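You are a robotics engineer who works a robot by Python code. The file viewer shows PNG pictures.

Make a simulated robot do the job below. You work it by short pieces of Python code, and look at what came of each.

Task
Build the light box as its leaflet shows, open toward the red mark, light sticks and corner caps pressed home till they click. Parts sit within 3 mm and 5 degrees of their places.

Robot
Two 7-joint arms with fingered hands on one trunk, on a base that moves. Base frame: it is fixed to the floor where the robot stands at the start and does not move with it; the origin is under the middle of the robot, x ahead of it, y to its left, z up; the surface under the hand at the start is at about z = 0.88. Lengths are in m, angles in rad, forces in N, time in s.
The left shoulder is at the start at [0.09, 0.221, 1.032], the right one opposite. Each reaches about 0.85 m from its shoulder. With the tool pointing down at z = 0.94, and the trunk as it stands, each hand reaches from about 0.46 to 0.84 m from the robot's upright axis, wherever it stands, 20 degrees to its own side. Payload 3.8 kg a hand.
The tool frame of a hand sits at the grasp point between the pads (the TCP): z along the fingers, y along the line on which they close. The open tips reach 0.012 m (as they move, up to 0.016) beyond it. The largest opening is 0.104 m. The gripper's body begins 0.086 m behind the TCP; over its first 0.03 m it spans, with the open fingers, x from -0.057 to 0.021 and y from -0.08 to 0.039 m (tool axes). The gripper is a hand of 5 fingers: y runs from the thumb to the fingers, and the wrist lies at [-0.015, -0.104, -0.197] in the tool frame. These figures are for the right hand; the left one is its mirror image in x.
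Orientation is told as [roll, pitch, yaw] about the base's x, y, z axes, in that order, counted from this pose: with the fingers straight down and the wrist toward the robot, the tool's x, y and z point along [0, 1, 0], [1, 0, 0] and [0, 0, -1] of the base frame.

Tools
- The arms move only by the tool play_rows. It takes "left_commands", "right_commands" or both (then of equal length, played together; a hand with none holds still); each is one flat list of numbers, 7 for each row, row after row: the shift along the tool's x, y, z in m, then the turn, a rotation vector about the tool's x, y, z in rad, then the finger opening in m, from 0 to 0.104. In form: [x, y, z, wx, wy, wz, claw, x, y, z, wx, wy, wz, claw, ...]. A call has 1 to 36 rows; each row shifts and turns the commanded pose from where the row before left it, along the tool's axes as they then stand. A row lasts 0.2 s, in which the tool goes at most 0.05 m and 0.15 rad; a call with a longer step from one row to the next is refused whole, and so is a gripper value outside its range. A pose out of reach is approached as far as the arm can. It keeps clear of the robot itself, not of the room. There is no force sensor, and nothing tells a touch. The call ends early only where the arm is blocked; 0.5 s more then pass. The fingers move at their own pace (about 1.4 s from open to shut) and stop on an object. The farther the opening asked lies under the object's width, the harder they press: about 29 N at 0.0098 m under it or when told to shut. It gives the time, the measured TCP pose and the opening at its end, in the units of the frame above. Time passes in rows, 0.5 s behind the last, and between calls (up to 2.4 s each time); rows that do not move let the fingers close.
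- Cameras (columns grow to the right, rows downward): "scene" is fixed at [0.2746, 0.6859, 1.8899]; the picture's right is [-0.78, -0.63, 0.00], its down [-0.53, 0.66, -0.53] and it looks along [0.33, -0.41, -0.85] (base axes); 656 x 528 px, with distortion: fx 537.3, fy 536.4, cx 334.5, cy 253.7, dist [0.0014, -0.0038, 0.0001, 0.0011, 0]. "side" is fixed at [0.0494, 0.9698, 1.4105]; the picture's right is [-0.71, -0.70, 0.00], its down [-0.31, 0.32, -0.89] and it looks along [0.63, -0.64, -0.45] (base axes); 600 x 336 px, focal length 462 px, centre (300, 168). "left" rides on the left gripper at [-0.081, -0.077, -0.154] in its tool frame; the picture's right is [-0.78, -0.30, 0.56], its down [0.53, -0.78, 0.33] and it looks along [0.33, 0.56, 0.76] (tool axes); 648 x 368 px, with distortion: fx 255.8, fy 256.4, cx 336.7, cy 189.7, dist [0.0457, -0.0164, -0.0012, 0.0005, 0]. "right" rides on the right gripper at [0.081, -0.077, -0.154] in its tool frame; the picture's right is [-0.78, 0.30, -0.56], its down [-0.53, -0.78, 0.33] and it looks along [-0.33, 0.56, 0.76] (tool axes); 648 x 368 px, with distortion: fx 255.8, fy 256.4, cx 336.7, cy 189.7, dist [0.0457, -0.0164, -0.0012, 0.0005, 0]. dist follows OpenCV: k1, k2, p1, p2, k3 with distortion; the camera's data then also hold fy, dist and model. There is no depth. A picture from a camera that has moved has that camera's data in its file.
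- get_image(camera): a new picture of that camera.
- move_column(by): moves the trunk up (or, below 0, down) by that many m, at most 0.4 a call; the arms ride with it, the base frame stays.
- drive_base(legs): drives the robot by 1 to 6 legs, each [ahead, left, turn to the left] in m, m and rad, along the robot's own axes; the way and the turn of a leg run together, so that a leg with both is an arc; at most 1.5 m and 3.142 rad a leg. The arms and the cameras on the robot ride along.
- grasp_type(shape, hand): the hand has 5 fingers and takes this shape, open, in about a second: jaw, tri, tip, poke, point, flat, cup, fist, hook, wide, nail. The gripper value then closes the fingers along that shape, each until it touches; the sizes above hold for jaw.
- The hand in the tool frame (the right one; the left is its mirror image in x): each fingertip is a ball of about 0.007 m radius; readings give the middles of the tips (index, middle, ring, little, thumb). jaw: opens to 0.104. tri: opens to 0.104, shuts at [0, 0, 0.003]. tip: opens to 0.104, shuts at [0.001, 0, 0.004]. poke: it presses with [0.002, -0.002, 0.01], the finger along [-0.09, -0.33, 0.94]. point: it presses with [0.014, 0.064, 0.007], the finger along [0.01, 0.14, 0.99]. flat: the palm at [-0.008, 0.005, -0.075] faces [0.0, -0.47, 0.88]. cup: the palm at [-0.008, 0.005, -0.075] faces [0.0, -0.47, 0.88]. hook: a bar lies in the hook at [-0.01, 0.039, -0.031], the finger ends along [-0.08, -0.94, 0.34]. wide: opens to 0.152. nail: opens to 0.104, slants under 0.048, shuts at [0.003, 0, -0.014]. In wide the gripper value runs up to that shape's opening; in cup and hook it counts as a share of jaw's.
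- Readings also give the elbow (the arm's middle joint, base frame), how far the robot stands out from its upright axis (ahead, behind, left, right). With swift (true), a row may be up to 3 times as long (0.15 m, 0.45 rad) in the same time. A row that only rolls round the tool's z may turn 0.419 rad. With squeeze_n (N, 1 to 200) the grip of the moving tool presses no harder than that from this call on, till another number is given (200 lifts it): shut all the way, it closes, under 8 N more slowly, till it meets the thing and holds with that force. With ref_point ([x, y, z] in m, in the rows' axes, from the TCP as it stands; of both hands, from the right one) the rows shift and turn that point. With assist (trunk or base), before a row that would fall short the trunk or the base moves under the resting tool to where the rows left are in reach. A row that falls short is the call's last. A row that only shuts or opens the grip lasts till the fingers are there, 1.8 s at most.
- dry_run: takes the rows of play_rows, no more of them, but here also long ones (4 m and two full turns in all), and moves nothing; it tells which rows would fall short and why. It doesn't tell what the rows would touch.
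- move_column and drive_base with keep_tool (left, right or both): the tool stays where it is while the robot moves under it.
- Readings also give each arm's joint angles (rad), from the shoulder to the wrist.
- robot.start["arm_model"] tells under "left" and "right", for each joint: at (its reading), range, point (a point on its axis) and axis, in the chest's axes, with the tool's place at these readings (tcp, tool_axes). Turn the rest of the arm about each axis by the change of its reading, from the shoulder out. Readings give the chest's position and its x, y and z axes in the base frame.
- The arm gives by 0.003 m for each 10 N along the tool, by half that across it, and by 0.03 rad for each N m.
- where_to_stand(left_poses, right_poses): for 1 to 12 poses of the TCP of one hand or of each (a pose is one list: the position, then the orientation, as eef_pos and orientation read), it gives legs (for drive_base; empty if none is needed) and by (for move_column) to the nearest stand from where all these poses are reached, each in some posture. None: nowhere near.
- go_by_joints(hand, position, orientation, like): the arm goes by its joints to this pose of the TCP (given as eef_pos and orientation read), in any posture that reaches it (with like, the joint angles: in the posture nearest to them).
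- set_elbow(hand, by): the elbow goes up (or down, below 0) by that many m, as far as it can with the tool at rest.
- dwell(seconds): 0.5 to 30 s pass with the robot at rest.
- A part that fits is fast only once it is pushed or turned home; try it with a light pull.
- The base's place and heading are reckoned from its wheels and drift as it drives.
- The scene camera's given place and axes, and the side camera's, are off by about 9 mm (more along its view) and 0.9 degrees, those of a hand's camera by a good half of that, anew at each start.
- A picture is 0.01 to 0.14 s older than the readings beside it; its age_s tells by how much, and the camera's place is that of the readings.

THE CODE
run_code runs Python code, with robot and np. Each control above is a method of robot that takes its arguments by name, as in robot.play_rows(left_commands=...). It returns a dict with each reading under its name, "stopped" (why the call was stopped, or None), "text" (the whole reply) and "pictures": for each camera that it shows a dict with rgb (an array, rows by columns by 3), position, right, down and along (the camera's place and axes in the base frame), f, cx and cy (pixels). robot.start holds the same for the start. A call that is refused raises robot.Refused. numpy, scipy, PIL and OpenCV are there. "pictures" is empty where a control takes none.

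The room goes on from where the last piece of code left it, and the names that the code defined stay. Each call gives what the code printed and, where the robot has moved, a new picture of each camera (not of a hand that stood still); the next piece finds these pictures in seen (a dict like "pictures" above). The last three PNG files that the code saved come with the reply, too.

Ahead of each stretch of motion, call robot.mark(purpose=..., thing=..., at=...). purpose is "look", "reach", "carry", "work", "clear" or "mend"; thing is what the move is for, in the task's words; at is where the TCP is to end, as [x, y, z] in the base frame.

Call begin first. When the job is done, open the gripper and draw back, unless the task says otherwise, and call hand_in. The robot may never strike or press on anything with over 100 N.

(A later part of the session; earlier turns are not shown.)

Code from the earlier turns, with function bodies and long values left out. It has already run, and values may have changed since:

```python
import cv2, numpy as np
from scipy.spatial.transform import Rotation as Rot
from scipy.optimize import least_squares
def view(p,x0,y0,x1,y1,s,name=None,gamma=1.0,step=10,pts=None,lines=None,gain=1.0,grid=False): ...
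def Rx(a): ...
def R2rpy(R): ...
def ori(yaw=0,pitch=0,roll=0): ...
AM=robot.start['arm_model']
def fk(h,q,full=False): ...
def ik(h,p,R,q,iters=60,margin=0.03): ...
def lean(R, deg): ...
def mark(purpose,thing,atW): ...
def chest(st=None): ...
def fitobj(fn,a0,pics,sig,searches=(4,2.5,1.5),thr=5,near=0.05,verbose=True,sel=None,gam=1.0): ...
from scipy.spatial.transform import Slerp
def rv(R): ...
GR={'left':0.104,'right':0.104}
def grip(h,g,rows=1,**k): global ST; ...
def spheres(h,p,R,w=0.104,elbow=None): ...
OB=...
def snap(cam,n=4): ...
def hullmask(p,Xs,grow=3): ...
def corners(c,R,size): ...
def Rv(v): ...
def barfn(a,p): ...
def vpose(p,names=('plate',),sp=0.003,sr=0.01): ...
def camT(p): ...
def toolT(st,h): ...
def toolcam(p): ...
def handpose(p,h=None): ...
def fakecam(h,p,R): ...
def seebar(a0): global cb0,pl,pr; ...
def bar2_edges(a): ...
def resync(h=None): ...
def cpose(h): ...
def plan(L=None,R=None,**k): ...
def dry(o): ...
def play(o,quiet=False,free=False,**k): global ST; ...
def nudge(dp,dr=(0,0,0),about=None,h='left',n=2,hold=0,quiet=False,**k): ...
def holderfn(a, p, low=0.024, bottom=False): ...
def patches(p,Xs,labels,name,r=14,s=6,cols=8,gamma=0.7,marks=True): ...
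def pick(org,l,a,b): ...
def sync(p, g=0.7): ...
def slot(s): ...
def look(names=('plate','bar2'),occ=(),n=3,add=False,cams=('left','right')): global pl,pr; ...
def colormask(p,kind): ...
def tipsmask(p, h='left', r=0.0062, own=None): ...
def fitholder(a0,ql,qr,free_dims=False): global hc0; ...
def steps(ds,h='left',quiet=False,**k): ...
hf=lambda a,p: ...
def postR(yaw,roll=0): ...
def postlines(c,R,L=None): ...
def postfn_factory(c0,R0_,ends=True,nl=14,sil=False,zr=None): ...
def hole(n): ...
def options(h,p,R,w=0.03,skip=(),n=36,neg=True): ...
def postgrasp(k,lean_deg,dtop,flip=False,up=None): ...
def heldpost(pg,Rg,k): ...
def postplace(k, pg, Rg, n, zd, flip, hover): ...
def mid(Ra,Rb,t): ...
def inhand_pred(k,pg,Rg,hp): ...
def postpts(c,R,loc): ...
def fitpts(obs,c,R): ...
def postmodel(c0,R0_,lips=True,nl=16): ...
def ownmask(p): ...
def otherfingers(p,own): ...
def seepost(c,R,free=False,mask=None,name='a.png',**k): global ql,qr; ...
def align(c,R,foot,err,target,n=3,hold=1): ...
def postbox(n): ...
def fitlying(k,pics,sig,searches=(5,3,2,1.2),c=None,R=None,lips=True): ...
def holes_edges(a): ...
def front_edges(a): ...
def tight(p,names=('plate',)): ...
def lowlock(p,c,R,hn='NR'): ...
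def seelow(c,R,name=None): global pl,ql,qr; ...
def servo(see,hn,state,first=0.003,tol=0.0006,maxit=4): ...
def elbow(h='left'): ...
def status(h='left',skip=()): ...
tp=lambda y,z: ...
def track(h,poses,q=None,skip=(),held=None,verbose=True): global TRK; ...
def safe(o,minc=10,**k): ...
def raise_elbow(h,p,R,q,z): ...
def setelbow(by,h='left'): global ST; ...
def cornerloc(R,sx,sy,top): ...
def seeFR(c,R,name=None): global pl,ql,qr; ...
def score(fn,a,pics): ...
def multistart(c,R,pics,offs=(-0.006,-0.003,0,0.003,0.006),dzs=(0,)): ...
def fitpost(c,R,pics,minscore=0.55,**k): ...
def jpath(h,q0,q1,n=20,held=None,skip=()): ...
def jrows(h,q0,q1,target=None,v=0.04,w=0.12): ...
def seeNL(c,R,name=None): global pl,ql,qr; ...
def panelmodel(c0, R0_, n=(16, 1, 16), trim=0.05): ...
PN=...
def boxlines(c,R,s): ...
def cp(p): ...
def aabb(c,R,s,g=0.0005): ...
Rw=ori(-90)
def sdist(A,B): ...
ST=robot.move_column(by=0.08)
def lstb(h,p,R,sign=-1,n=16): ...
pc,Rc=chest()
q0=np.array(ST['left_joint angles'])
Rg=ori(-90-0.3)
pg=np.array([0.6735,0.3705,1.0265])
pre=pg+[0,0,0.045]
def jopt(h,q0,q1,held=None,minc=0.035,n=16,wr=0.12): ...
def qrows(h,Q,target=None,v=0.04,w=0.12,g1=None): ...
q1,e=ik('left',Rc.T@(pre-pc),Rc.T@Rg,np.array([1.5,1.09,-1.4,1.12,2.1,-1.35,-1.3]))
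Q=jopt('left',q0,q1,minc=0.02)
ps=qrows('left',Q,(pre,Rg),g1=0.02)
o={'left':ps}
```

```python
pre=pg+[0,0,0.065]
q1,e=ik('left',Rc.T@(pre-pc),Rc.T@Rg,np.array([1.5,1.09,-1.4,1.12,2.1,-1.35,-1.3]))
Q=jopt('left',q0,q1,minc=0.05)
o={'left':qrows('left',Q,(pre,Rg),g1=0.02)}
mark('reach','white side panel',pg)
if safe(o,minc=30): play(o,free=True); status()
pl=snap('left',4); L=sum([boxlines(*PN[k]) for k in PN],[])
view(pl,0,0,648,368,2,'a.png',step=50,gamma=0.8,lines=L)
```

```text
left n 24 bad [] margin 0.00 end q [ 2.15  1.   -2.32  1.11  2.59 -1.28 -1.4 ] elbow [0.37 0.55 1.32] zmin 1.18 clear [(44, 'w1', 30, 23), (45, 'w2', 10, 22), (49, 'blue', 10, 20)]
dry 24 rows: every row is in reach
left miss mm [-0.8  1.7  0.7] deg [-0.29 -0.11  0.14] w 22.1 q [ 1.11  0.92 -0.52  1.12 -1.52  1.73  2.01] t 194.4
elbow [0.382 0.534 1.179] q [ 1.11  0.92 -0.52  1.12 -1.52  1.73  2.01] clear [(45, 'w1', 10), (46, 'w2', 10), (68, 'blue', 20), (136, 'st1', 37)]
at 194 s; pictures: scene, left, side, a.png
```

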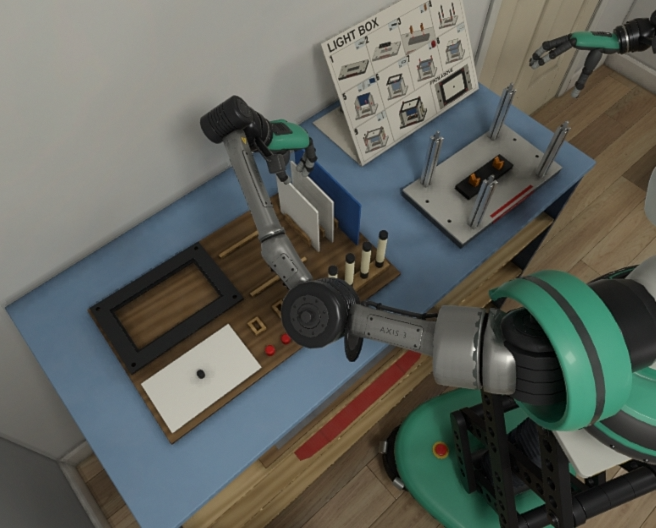

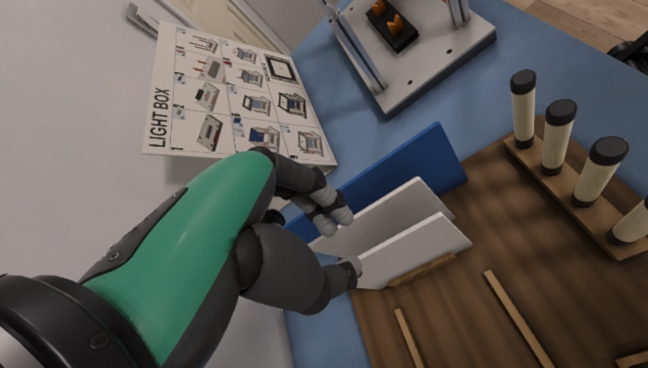

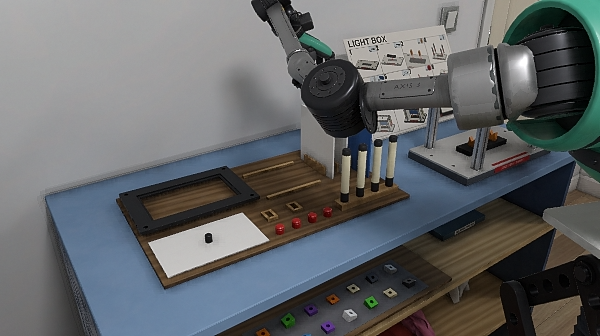

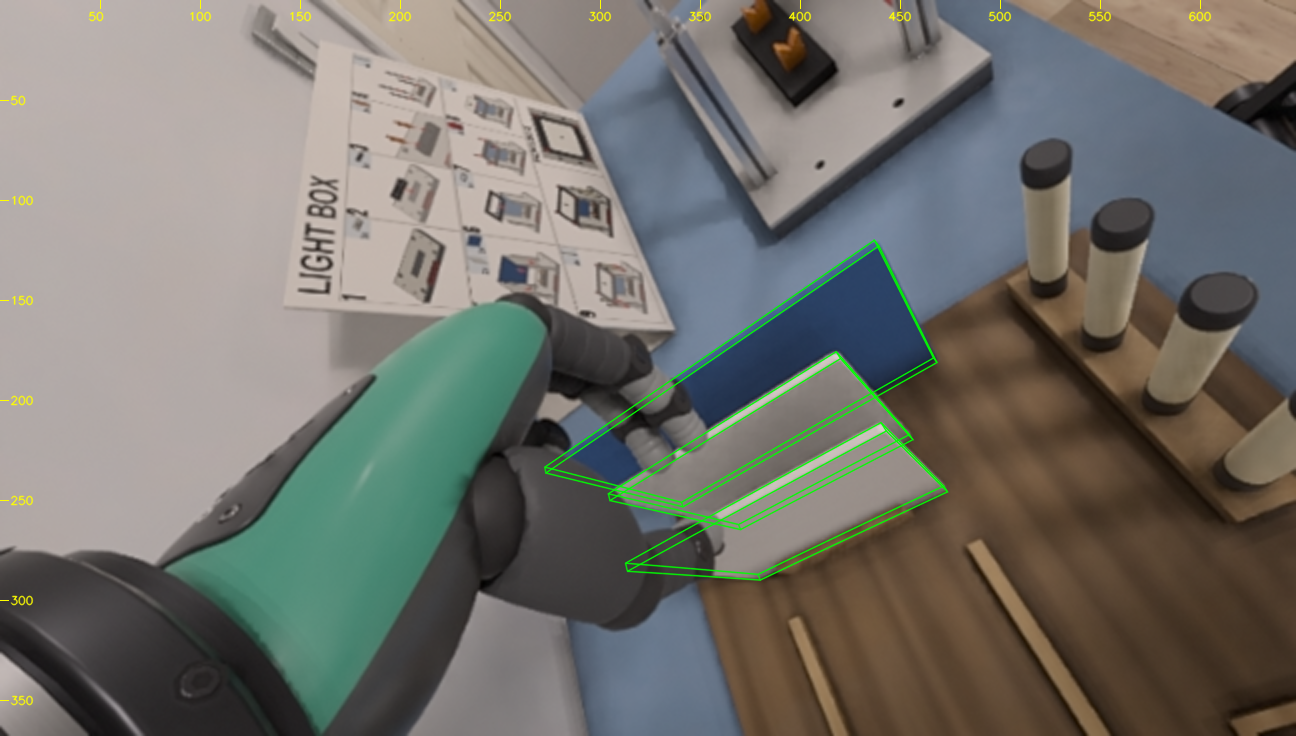

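```python
PIC6=pl
for ln in (0,15,-15):
    R=lean(Rw,ln); print('lean',ln,np.round(R[:,2],2))
    for nm,p in [('lift',(0.6735,0.372,1.20)),('left hi',(0.514,0.067,1.23)),('left lo',(0.514,0.067,1.04)),('right hi',(0.514,-0.163,1.22)),('right lo',(0.514,-0.163,1.04))]:
        print(' ',nm); 
        pc,Rc=chest(); out=[]
        for q0_ in ([1.1,0.6,-0.8,1.4,-1.8,1.5,2.7],[1.6,0.6,-1.5,1.4,-1.3,1.2,2.7],[2.1,0.5,-2.0,1.4,-0.8,1.0,2.6]):
            q,e=ik('left',Rc.T@(np.array(p)-pc),Rc.T@R,np.array(q0_),margin=0.0)
            if e<1e-3: print('    ',np.round(q,2),np.round(Rc@fk('left',q,True)[2][3]+pc,2))
for y in (0.067,-0.163):
    o=plan(L=[(pg,Rg),(pg+[0,0,0.185],Rg),((0.53,0.13,1.235),Rw),((0.514,y,1.225),Rw),((0.514,y,1.04),Rw)]); safe(o,minc=-100)
```

```text
lean 0 [ 0.  0. -1.]
  lift
     [ 1.43  0.85 -0.6   0.97 -1.56  1.9   2.08] [0.4  0.51 1.24]
     [ 1.77  0.99 -1.31  0.97 -1.11  1.69  2.02] [0.39 0.54 1.29]
     [ 2.14  0.98 -2.    0.97 -0.73  1.54  1.91] [0.37 0.54 1.33]
  left hi
     [ 1.39  0.45 -0.7   1.59 -1.66  1.69  2.92] [0.43 0.4  1.21]
     [ 1.84  0.69 -1.35  1.59 -1.21  1.3   2.87] [0.42 0.46 1.31]
     [ 2.29  0.66 -1.96  1.59 -0.78  1.03  2.68] [0.38 0.46 1.4 ]
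  left lo
     [ 0.99  0.58 -0.81  1.75 -1.83  1.38  2.79] [0.39 0.45 1.12]
     [ 1.55  0.78 -1.52  1.75 -1.43  0.96  2.82] [0.42 0.48 1.24]
     [ 2.04  0.68 -2.14  1.75 -0.98  0.64  2.65] [0.41 0.46 1.34]
  right hi
     [ 1.71 -0.28 -0.85  0.55 -1.85  1.42  2.69] [0.36 0.2  1.3 ]
     [ 1.87 -0.2  -1.38  0.55 -1.28  1.27  2.68] [0.36 0.21 1.33]
     [ 2.03 -0.21 -1.86  0.55 -0.73  1.15  2.61] [0.35 0.21 1.35]
  right lo
     [ 1.31 -0.15 -0.98  0.84 -1.97  1.21  2.71] [0.38 0.23 1.18]
     [ 1.57 -0.06 -1.52  0.84 -1.41  0.97  2.74] [0.4  0.24 1.24]
     [ 1.79 -0.1  -1.99  0.84 -0.84  0.79  2.63] [0.39 0.24 1.29]
lean 15 [-0.26 -0.   -0.97]
  lift
     [ 1.81  0.63 -1.21  0.3  -1.26  2.01  1.9 ] [0.42 0.44 1.31]
     [ 1.84  0.64 -1.39  0.3  -1.11  1.99  1.89] [0.42 0.44 1.31]
     [ 1.94  0.63 -1.98  0.3  -0.6   1.93  1.84] [0.42 0.44 1.32]
  left hi
     [ 1.39  0.39 -0.67  1.38 -1.53  1.77  2.95] [0.43 0.38 1.21]
     [ 1.78  0.61 -1.32  1.38 -1.04  1.41  2.84] [0.42 0.44 1.3 ]
     [ 2.17  0.6  -1.9   1.38 -0.61  1.21  2.64] [0.4  0.44 1.38]
  left lo
     [ 1.01  0.5  -0.76  1.53 -1.65  1.49  2.77] [0.4  0.42 1.12]
     [ 1.48  0.7  -1.45  1.53 -1.18  1.11  2.7 ] [0.42 0.46 1.22]
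     [ 1.89  0.65 -2.01  1.53 -0.73  0.87  2.5 ] [0.42 0.45 1.3 ]
  right hi
  right lo
lean -15 [ 0.26  0.   -0.97]
  lift
     [ 1.23  1.01 -0.5   1.32 -1.52  1.69  2.06] [0.37 0.56 1.21]
     [ 1.74  1.2  -1.31  1.32 -1.16  1.43  2.  ] [0.35 0.59 1.27]
     [ 2.28  1.17 -2.04  1.32 -0.88  1.28  1.91] [0.34 0.59 1.32]
  left hi
     [ 1.38  0.51 -0.74  1.79 -1.82  1.62  2.91] [0.43 0.41 1.21]
     [ 1.89  0.75 -1.4   1.79 -1.42  1.2   2.93] [0.41 0.48 1.32]
     [ 2.43  0.68 -2.05  1.79 -1.    0.85  2.78] [0.36 0.48 1.42]
  left lo
     [ 0.97  0.65 -0.87  1.94 -2.06  1.29  2.84] [0.39 0.47 1.12]
     [ 1.56  0.83 -1.55  1.94 -1.79  0.89  3.  ] [0.41 0.49 1.24]
     [ 2.28  0.58 -2.39  1.94 -1.35  0.36  3.  ] [0.39 0.45 1.39]
  right hi
     [ 1.62 -0.17 -0.94  0.93 -2.04  1.38  2.81] [0.38 0.22 1.27]
     [ 1.9  -0.06 -1.47  0.93 -1.48  1.12  2.86] [0.38 0.25 1.33]
     [ 2.16 -0.1  -1.95  0.93 -0.91  0.9   2.76] [0.36 0.25 1.39]
  right lo
     [ 1.27 -0.06 -1.1   1.12 -2.2   1.14  2.85] [0.39 0.25 1.17]
     [ 1.58  0.02 -1.57  1.12 -1.77  0.88  2.99] [0.41 0.26 1.24]
     [ 1.97 -0.1  -2.17  1.12 -1.06  0.53  2.9 ] [0.38 0.24 1.33]
left n 20 bad [] margin 0.09 end q [ 0.99  0.59 -0.81  1.75 -1.83  1.38  2.79] elbow [0.39 0.45 1.12] zmin 1.12 clear [(6, 'w1', 30, 1), (19, 'w1', 30, 2), (25, 'w1', 30, 0)]
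dry 20 rows: every row is in reach
left n 26 bad [] margin 0.09 end q [ 1.33 -0.13 -1.03  0.84 -1.93  1.19  2.72] elbow [0.38 0.23 1.18] zmin 1.16 clear [(6, 'w1', 30, 1), (17, 'w1', 30, 2), (25, 'w1', 30, 0)]
dry 26 rows: every row is in reach
at 194 s; pictures: scene, side
```

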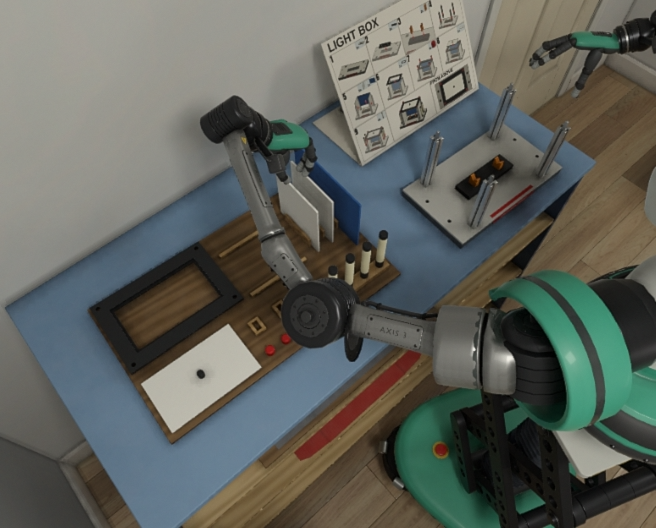

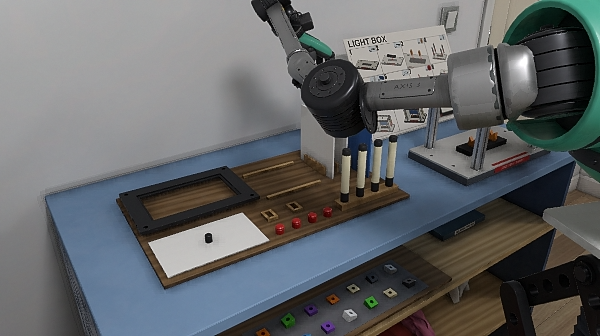

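```python
sync(pl,0.8)
def fitrack(k,p,front=()):
    c,R,s=PN[k]; q=dict(p); occ=[corners(*PN[f]) for f in front]+[corners(np.array([0.675,c[1],0.9]),np.eye(3),(0.096,0.017,0.027))]
    q['mask']=hullmask(q,occ,2)|ownmask(q)
    a=fitobj(panelmodel(c,R),[*c,0,0,0,*s],[q],[0.002,0.002,0.001]+[0.005,1e-4,0.005]+[1e-5]*3,searches=(2,1.2),thr=3,near=0.2,sel=True)
    return [a[:3],Rv(a[3:6])@R,s]
for k,f in (('w1',()),('w2',('w1',)),('blue',('w1','w2'))): PN[k]=fitrack(k,pl,f); OB[k]=aabb(*PN[k])
c,R,s=PN['w1']; top=c+R[:,2]*0.075; print(top)
Rg=ori(-90+np.degrees(np.arctan2(R[1,0],R[0,0]))); pg=top+[0,0,-0.0115]+Rg[:,1]*0.001; print(pg)
mark('reach','white side panel',pg)
o=plan(L=[(pg+[0,0,0.03],Rg,0.02,0.025),(pg,Rg,0.02,0.015)])
if safe(o,minc=3): play(o)
pl=snap('left',3); view(pl,250,120,560,340,4,'a.png',step=20,gamma=0.8,lines=boxlines(*PN['w1'])); hp,hR=handpose(pl); print(np.round((np.array(ST['left_fingertips'])@hR.T+hp)*1000,1))
```

```text
seen-cmd [-2.2  2.4 -0.6] [-0.17 -0.12  0.07]
fit [672.9 370.9 962.9  -4.4  -0.    1.4 138.    4.  150. ] sd [0.4 0.4 1.4 4.  0.2 3.8 0.  0.  0. ] n [59] med 0.21
fit [672.7 333.3 963.   -0.3   0.   -0.8 138.    4.  150. ] sd [0.2 0.7 1.1 7.2 0.2 4.3 0.  0.  0. ] n [55] med 0.14
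fit [673.1 295.1 962.7  -2.3   0.   -0.2 218.    4.  150. ] sd [0.3 1.1 1.7 5.2 0.2 4.6 0.  0.  0. ] n [36] med 0.10
[0.6729 0.3713 1.0379]
[0.6729 0.3703 1.0264]
left n 5 bad [] margin 0.30 end q [ 0.98  0.91 -0.53  1.12 -1.53  1.62  1.93] elbow [0.37 0.54 1.16] zmin 1.16 clear [(1, 'w2', 14, 4), (6, 'w1', 30, 2), (6, 'w1', 30, 3)]
NOT CLEAR
[[ 661.8  354.5 1087.3]
 [ 679.5  355.2 1086.6]
 [ 695.9  381.5 1146.1]
 [ 707.   382.3 1152.7]
 [ 671.7  391.4 1088. ]]
at 194 s; pictures: a.png
```

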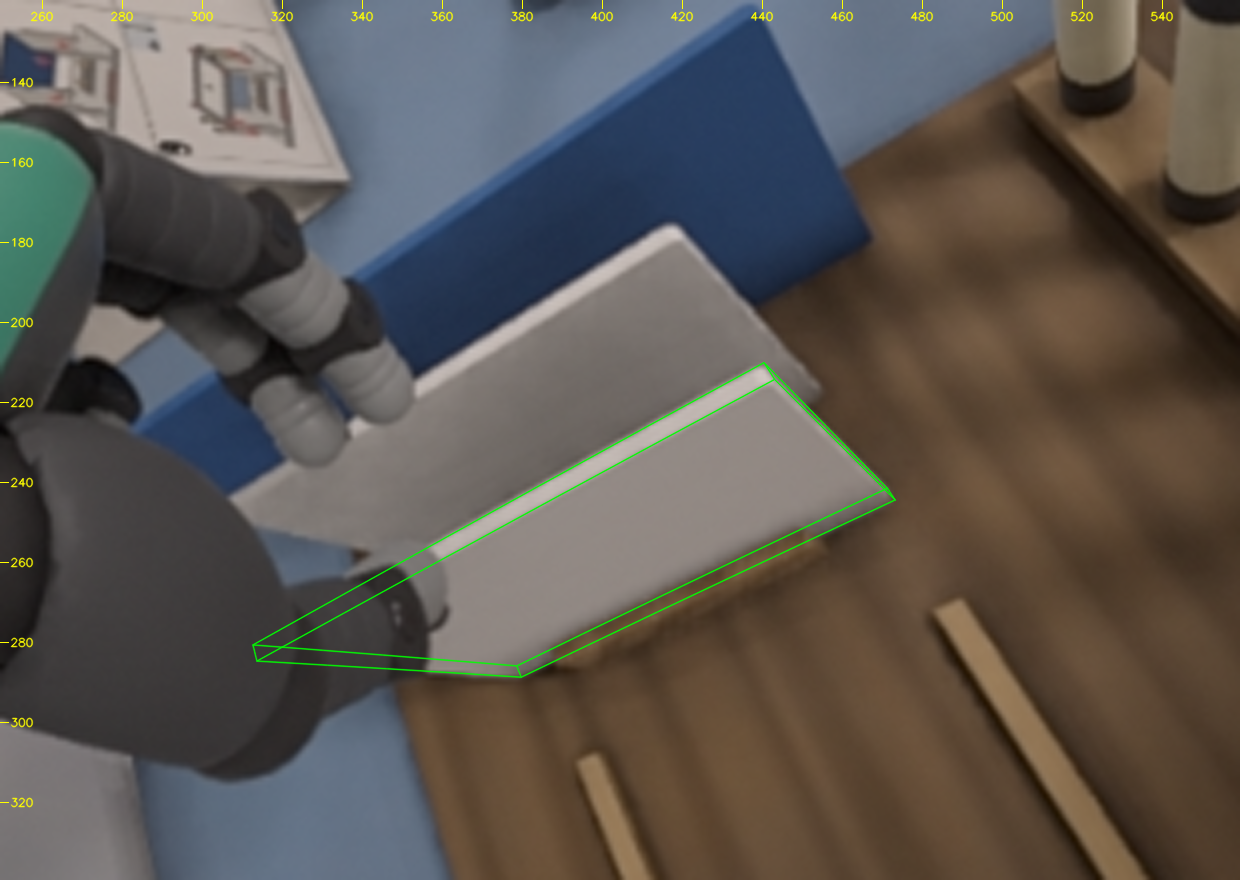

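```python
pg=top+[0,0.0003,-0.0105]
o=plan(L=[(pg+[0,0,0.03],Rg,0.014,0.025),(pg,Rg,0.014,0.015)])
if safe(o,minc=2): play(o)
pl=snap('left',3); view(pl,250,120,560,340,4,'a.png',step=20,gamma=0.8,lines=boxlines(*PN['w1'])); hp,hR=handpose(pl); print(np.round((np.array(ST['left_fingertips'])@hR.T+hp)*1000,1))
print(fitrack('w1',pl)[0], hp)
```

```text
left n 5 bad [] margin 0.30 end q [ 0.98  0.91 -0.53  1.12 -1.53  1.62  1.93] elbow [0.37 0.54 1.16] zmin 1.16 clear [(3, 'w1', 10, 3), (3, 'w1', 10, 4), (4, 'w1', 10, 2)]
dry 5 rows: every row is in reach
left miss mm [ 0.6 -1.1  0.6] deg [-0.29 -0.11  0.05] w 15.1 q [ 0.98  0.92 -0.53  1.13 -1.52  1.61  1.94] t 195.9
[[ 663.7  356.5 1024.4]
 [ 681.9  357.2 1024.5]
 [ 697.6  379.3 1083.9]
 [ 708.8  380.1 1090.5]
 [ 673.4  385.8 1026.2]]
fit [674.2 370.5 962.9   5.6  -0.   -1.2 138.    4.  150. ] sd [0.2 0.5 1.4 3.9 0.1 4.2 0.  0.  0. ] n [50] med 0.17
[0.6742 0.3705 0.9629] [0.6727 0.3713 1.0289]
at 196 s; pictures: scene, left, side, a.png
```

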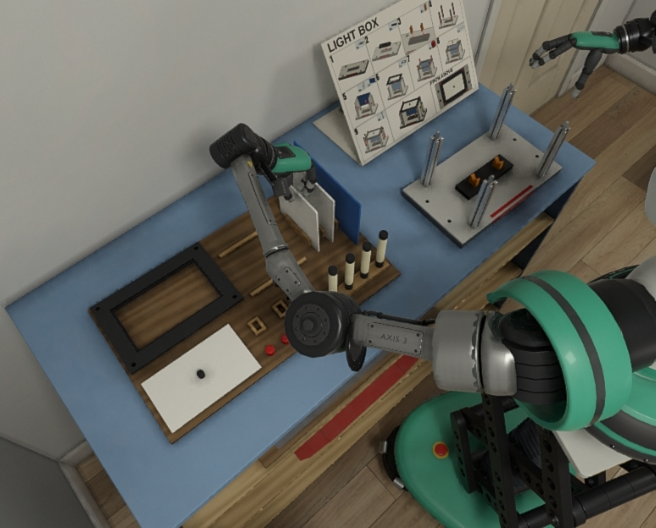

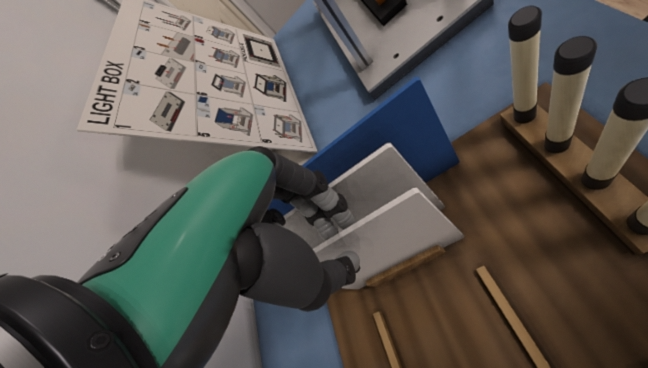

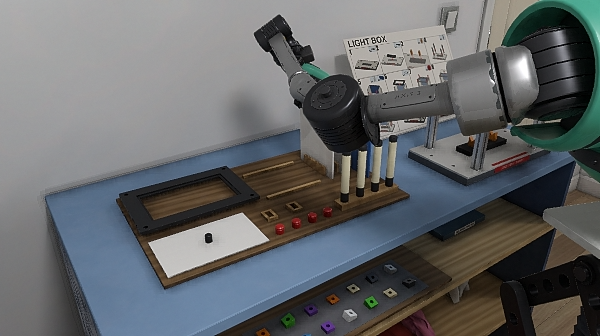

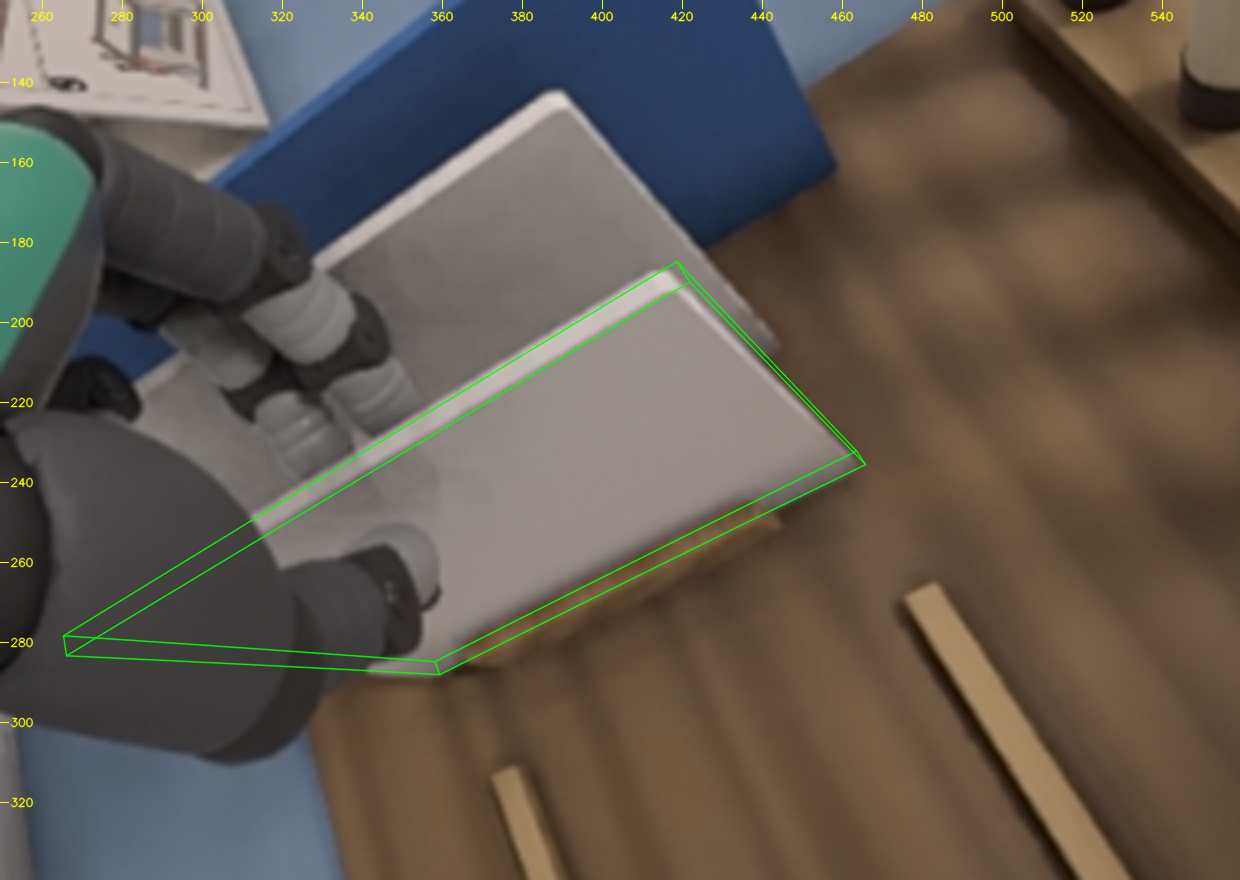

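```python
PN['w1']=fitrack('w1',pl); hg=handpose(pl)
grip('left',0.0,squeeze_n=12)
mark('carry','white side panel',(0.514,0.067,1.045))
steps([(0,0,0.006),(0,0,0.012),(0,0.001,0.016),(0,0.003,0.016)])
pl=snap('left',3); hp,hR=handpose(pl); M=hR@hg[1].T; c=hp+M@(PN['w1'][0]-hg[0]); R=M@PN['w1'][1]; s=PN['w1'][2]
view(pl,250,120,560,340,4,'a.png',step=20,gamma=0.8,lines=boxlines(c,R,s)); print(ST['left_fingertips'])
```

```text
fit [674.2 370.5 962.9   5.6  -0.   -1.2 138.    4.  150. ] sd [0.2 0.5 1.4 3.9 0.1 4.2 0.  0.  0. ] n [50] med 0.17
grip 0.0035 [[-0.0075, 0.0052, 0.003], [0.0092, 0.0063, 0.0027], [0.0254, -0.0077, -0.0596], [0.0362, -0.0078, -0.0673], [0.0003, -0.0079, 0.0015]] None
steps read [-1.6  3.8 50.2] off [-0.7 -2.3  0.3] [-0.29 -0.11  0.05] w 0.003
[[-0.0075, 0.0052, 0.003], [0.0092, 0.0063, 0.0027], [0.0246, -0.0049, -0.0654], [0.0371, -0.0057, -0.0701], [0.0003, -0.0079, 0.0015]]
at 199 s; pictures: scene, left, side, a.png
```

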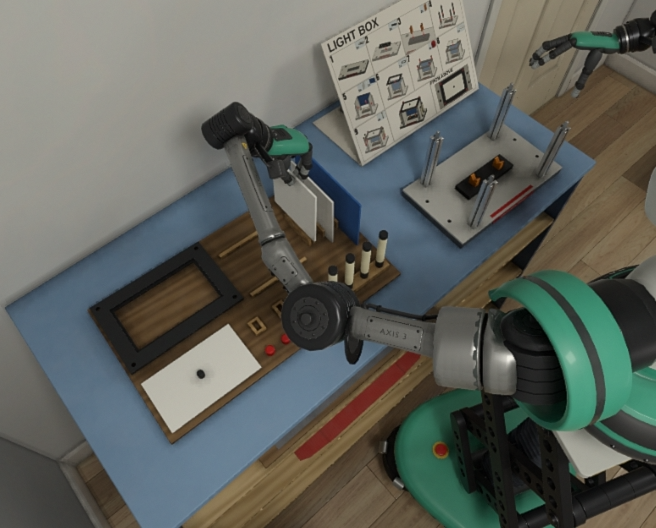

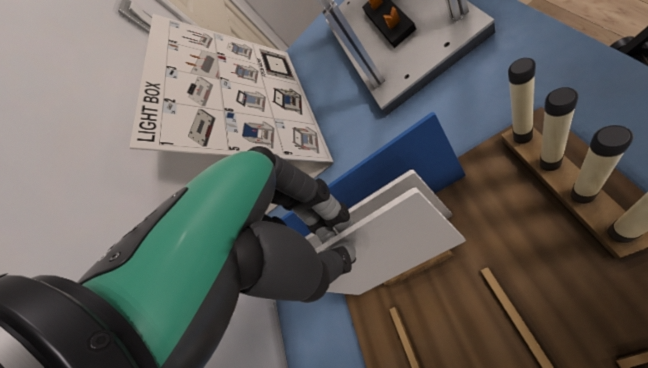

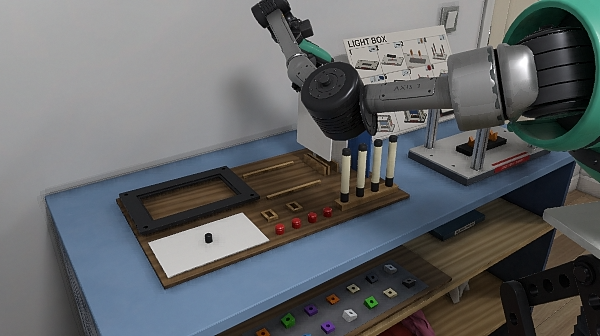

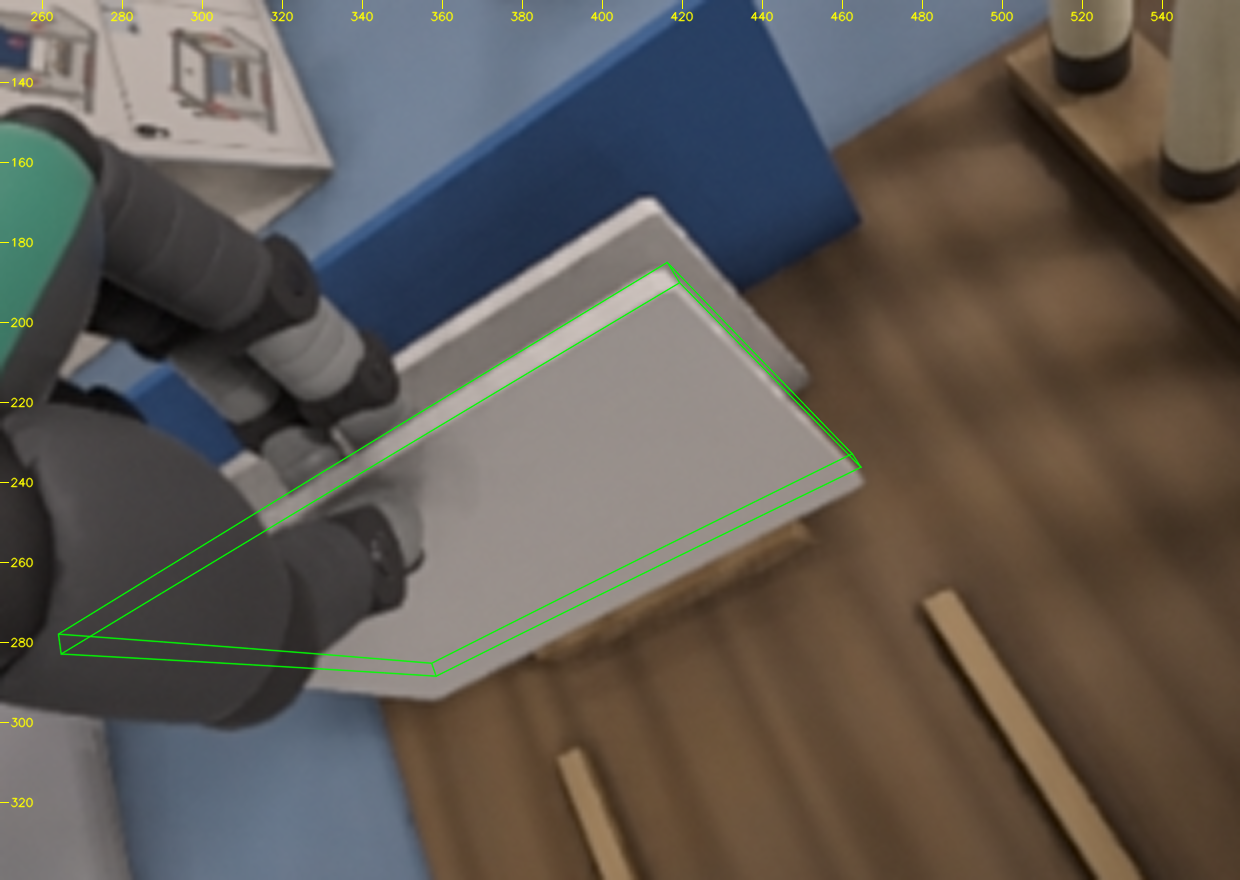

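```python
def shutmask(p):
    m=np.zeros((368,648),np.uint8)
    poly=[(0,270),(70,275),(120,235),(215,160),(255,142),(290,155),(325,175),(350,200),(354,225),(358,250),(358,266),(350,275),(330,290),(315,303),(285,304),(240,302),(185,367),(0,367)]
    cv2.fillPoly(m,[np.array(poly,np.int32)],1); return cv2.dilate(m,np.ones((3,3),np.uint8))>0
def fitpanel(c,R,s,pics,sig=(0.002,0.04),searches=(7,3,1.5),free=False,verbose=True):
    a=fitobj(panelmodel(c,R,n=(22,1,22),trim=0.04),[*c,0,0,0,*s],pics,[sig[0]]*3+[sig[1]]*3+([0.002,0.0003,0.002] if free else [1e-5]*3),searches=searches,thr=3,near=0.1,sel=True,verbose=verbose)
    return a[:3],Rv(a[3:6])@R,a[6:9]
def heldpanel(c,R,s,hp,hR):
    X=[(x,0,-s[2]/2+0.002) for x in np.linspace(-s[0]/2+0.002,s[0]/2-0.002,25)]+[(sx*(s[0]/2-0.002),0,z) for sx in(-1,1) for z in np.linspace(-s[2]/2+0.01,s[2]/2,14)]
    X=(np.array(X)@R.T+c-hp)@hR; return [(*x,0.002) for x in X]
pl['mask']=shutmask(pl); g=hp-[0,0,0.003]; dR=Rx(0.04)
c,R,s=fitpanel(g+dR@(c-g),dR@R,s,[pl],searches=(3,1.5)); print(np.degrees(rv(R)))
view(pl,250,120,560,340,4,'a.png',step=20,gamma=0.8,lines=boxlines(c,R,s))
INH=(hR.T@(c-hp),hR.T@R); H=heldpanel(c,R,s,hp,hR); del OB['w1']
def handfor(ct,Rt): Rh=Rt@INH[1].T; return ct-Rh@INH[0],Rh
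TL=0.5*(hole('FL')+hole('NL')); ZT=1.0557
pt,Rt=handfor(np.array([TL[0],TL[1],1.082+0.075]),np.eye(3)); print(pt,np.degrees(R2rpy(Rt)))
p0,R0_=cpose('left')
o=plan(L=[(p0+[0,0.005,0.122],R0_),((0.60,0.27,1.225),mid(R0_,Rt,0.5)),(pt+[0,0.04,0.008],Rt),(pt,Rt,None,0.02)],blend=0.02); safe(o,held=H,minc=5)
```

```text
fit [ 674.7  377.1 1013.6  -13.5   -7.5   17.7  138.     4.   150. ] sd [0.2 0.5 1.5 2.8 2.6 3.5 0.  0.  0. ] n [89] med 0.13
[ 1.5865 -0.4797  0.8195]
[0.5123 0.0664 1.2218] [ -0.3544  -1.7103 -90.9685]
left n 14 bad [] margin 0.10 end q [ 1.36  0.48 -0.71  1.61 -1.63  1.64  2.91] elbow [0.43 0.41 1.2 ] zmin 1.18 clear [(7, 'pFL', 24, 13, 'held'), (9, 'pFL', 24, 12, 'held'), (21, 'pFL', 24, 11, 'held')]
dry 14 rows: every row is in reach
at 199 s; pictures: scene, side, a.png
```

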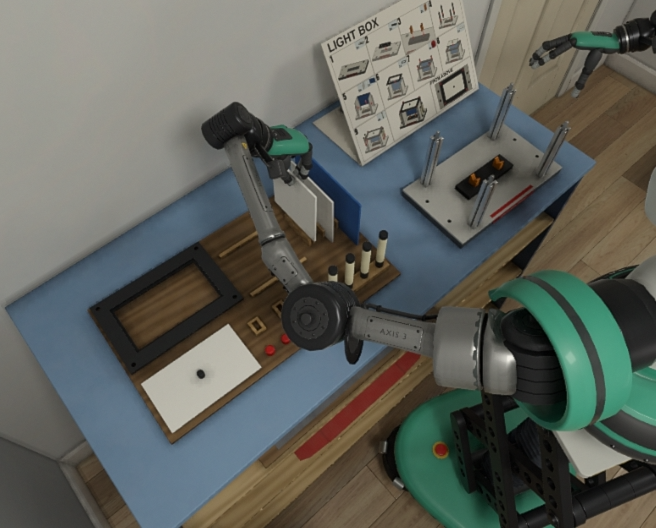

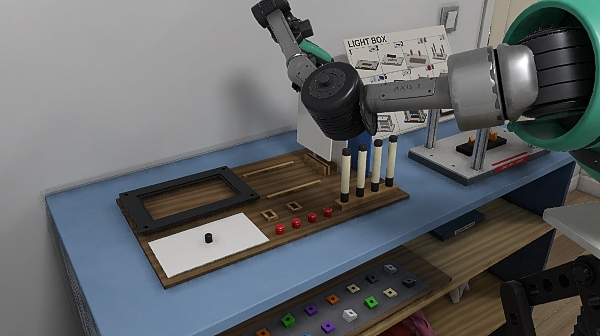

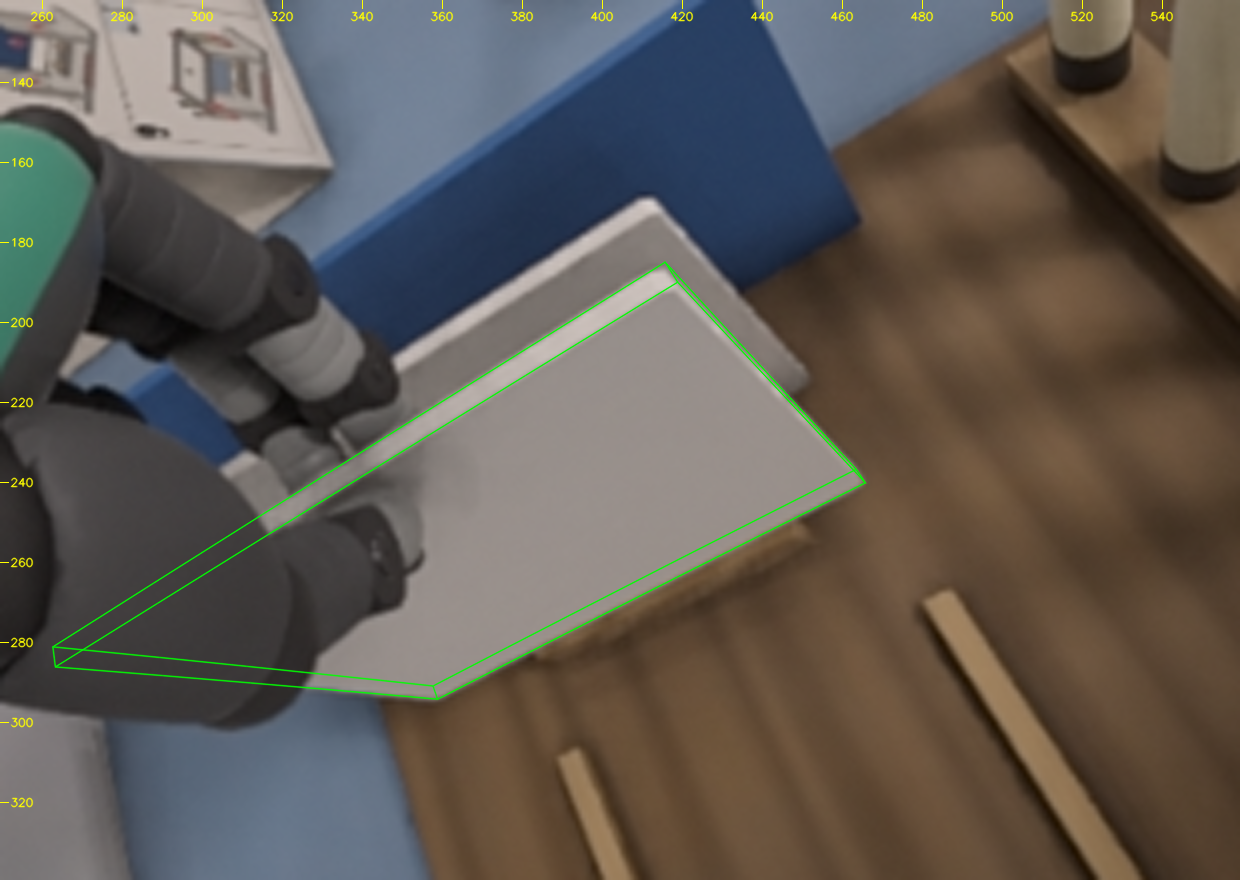

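```python
play(o,free=True); status()
pl=snap('left',4); pr=snap('right',4); hp,hR=handpose(pl); c=hp+hR@INH[0]; R=hR@INH[1]
L=boxlines(c,R,s)+sum([postlines(hole(n)+[0,0,0.0655],np.eye(3)) for n in('FL','NL','FR','NR')],[])
view(pl,260,60,560,340,3.5,'a.png',step=20,gamma=0.8,lines=L); view(pr,0,0,330,368,3,'b.png',step=20,gamma=0.8,lines=L)
```

```text
left miss mm [ 1.7 -2.2  0.2] deg [ 0.1  -0.18  0.18] w 3.0 q [ 1.4   0.51 -0.77  1.6  -1.6   1.61  2.91] t 202.0
elbow [0.432 0.411 1.215] q [ 1.4   0.51 -0.77  1.6  -1.6   1.61  2.91] clear [(121, 'st1', 37), (122, 'st2', 37), (131, 'st3', 37), (142, 'pFL', 20)]
at 202 s; pictures: scene, left, side, a.png, b.png
```

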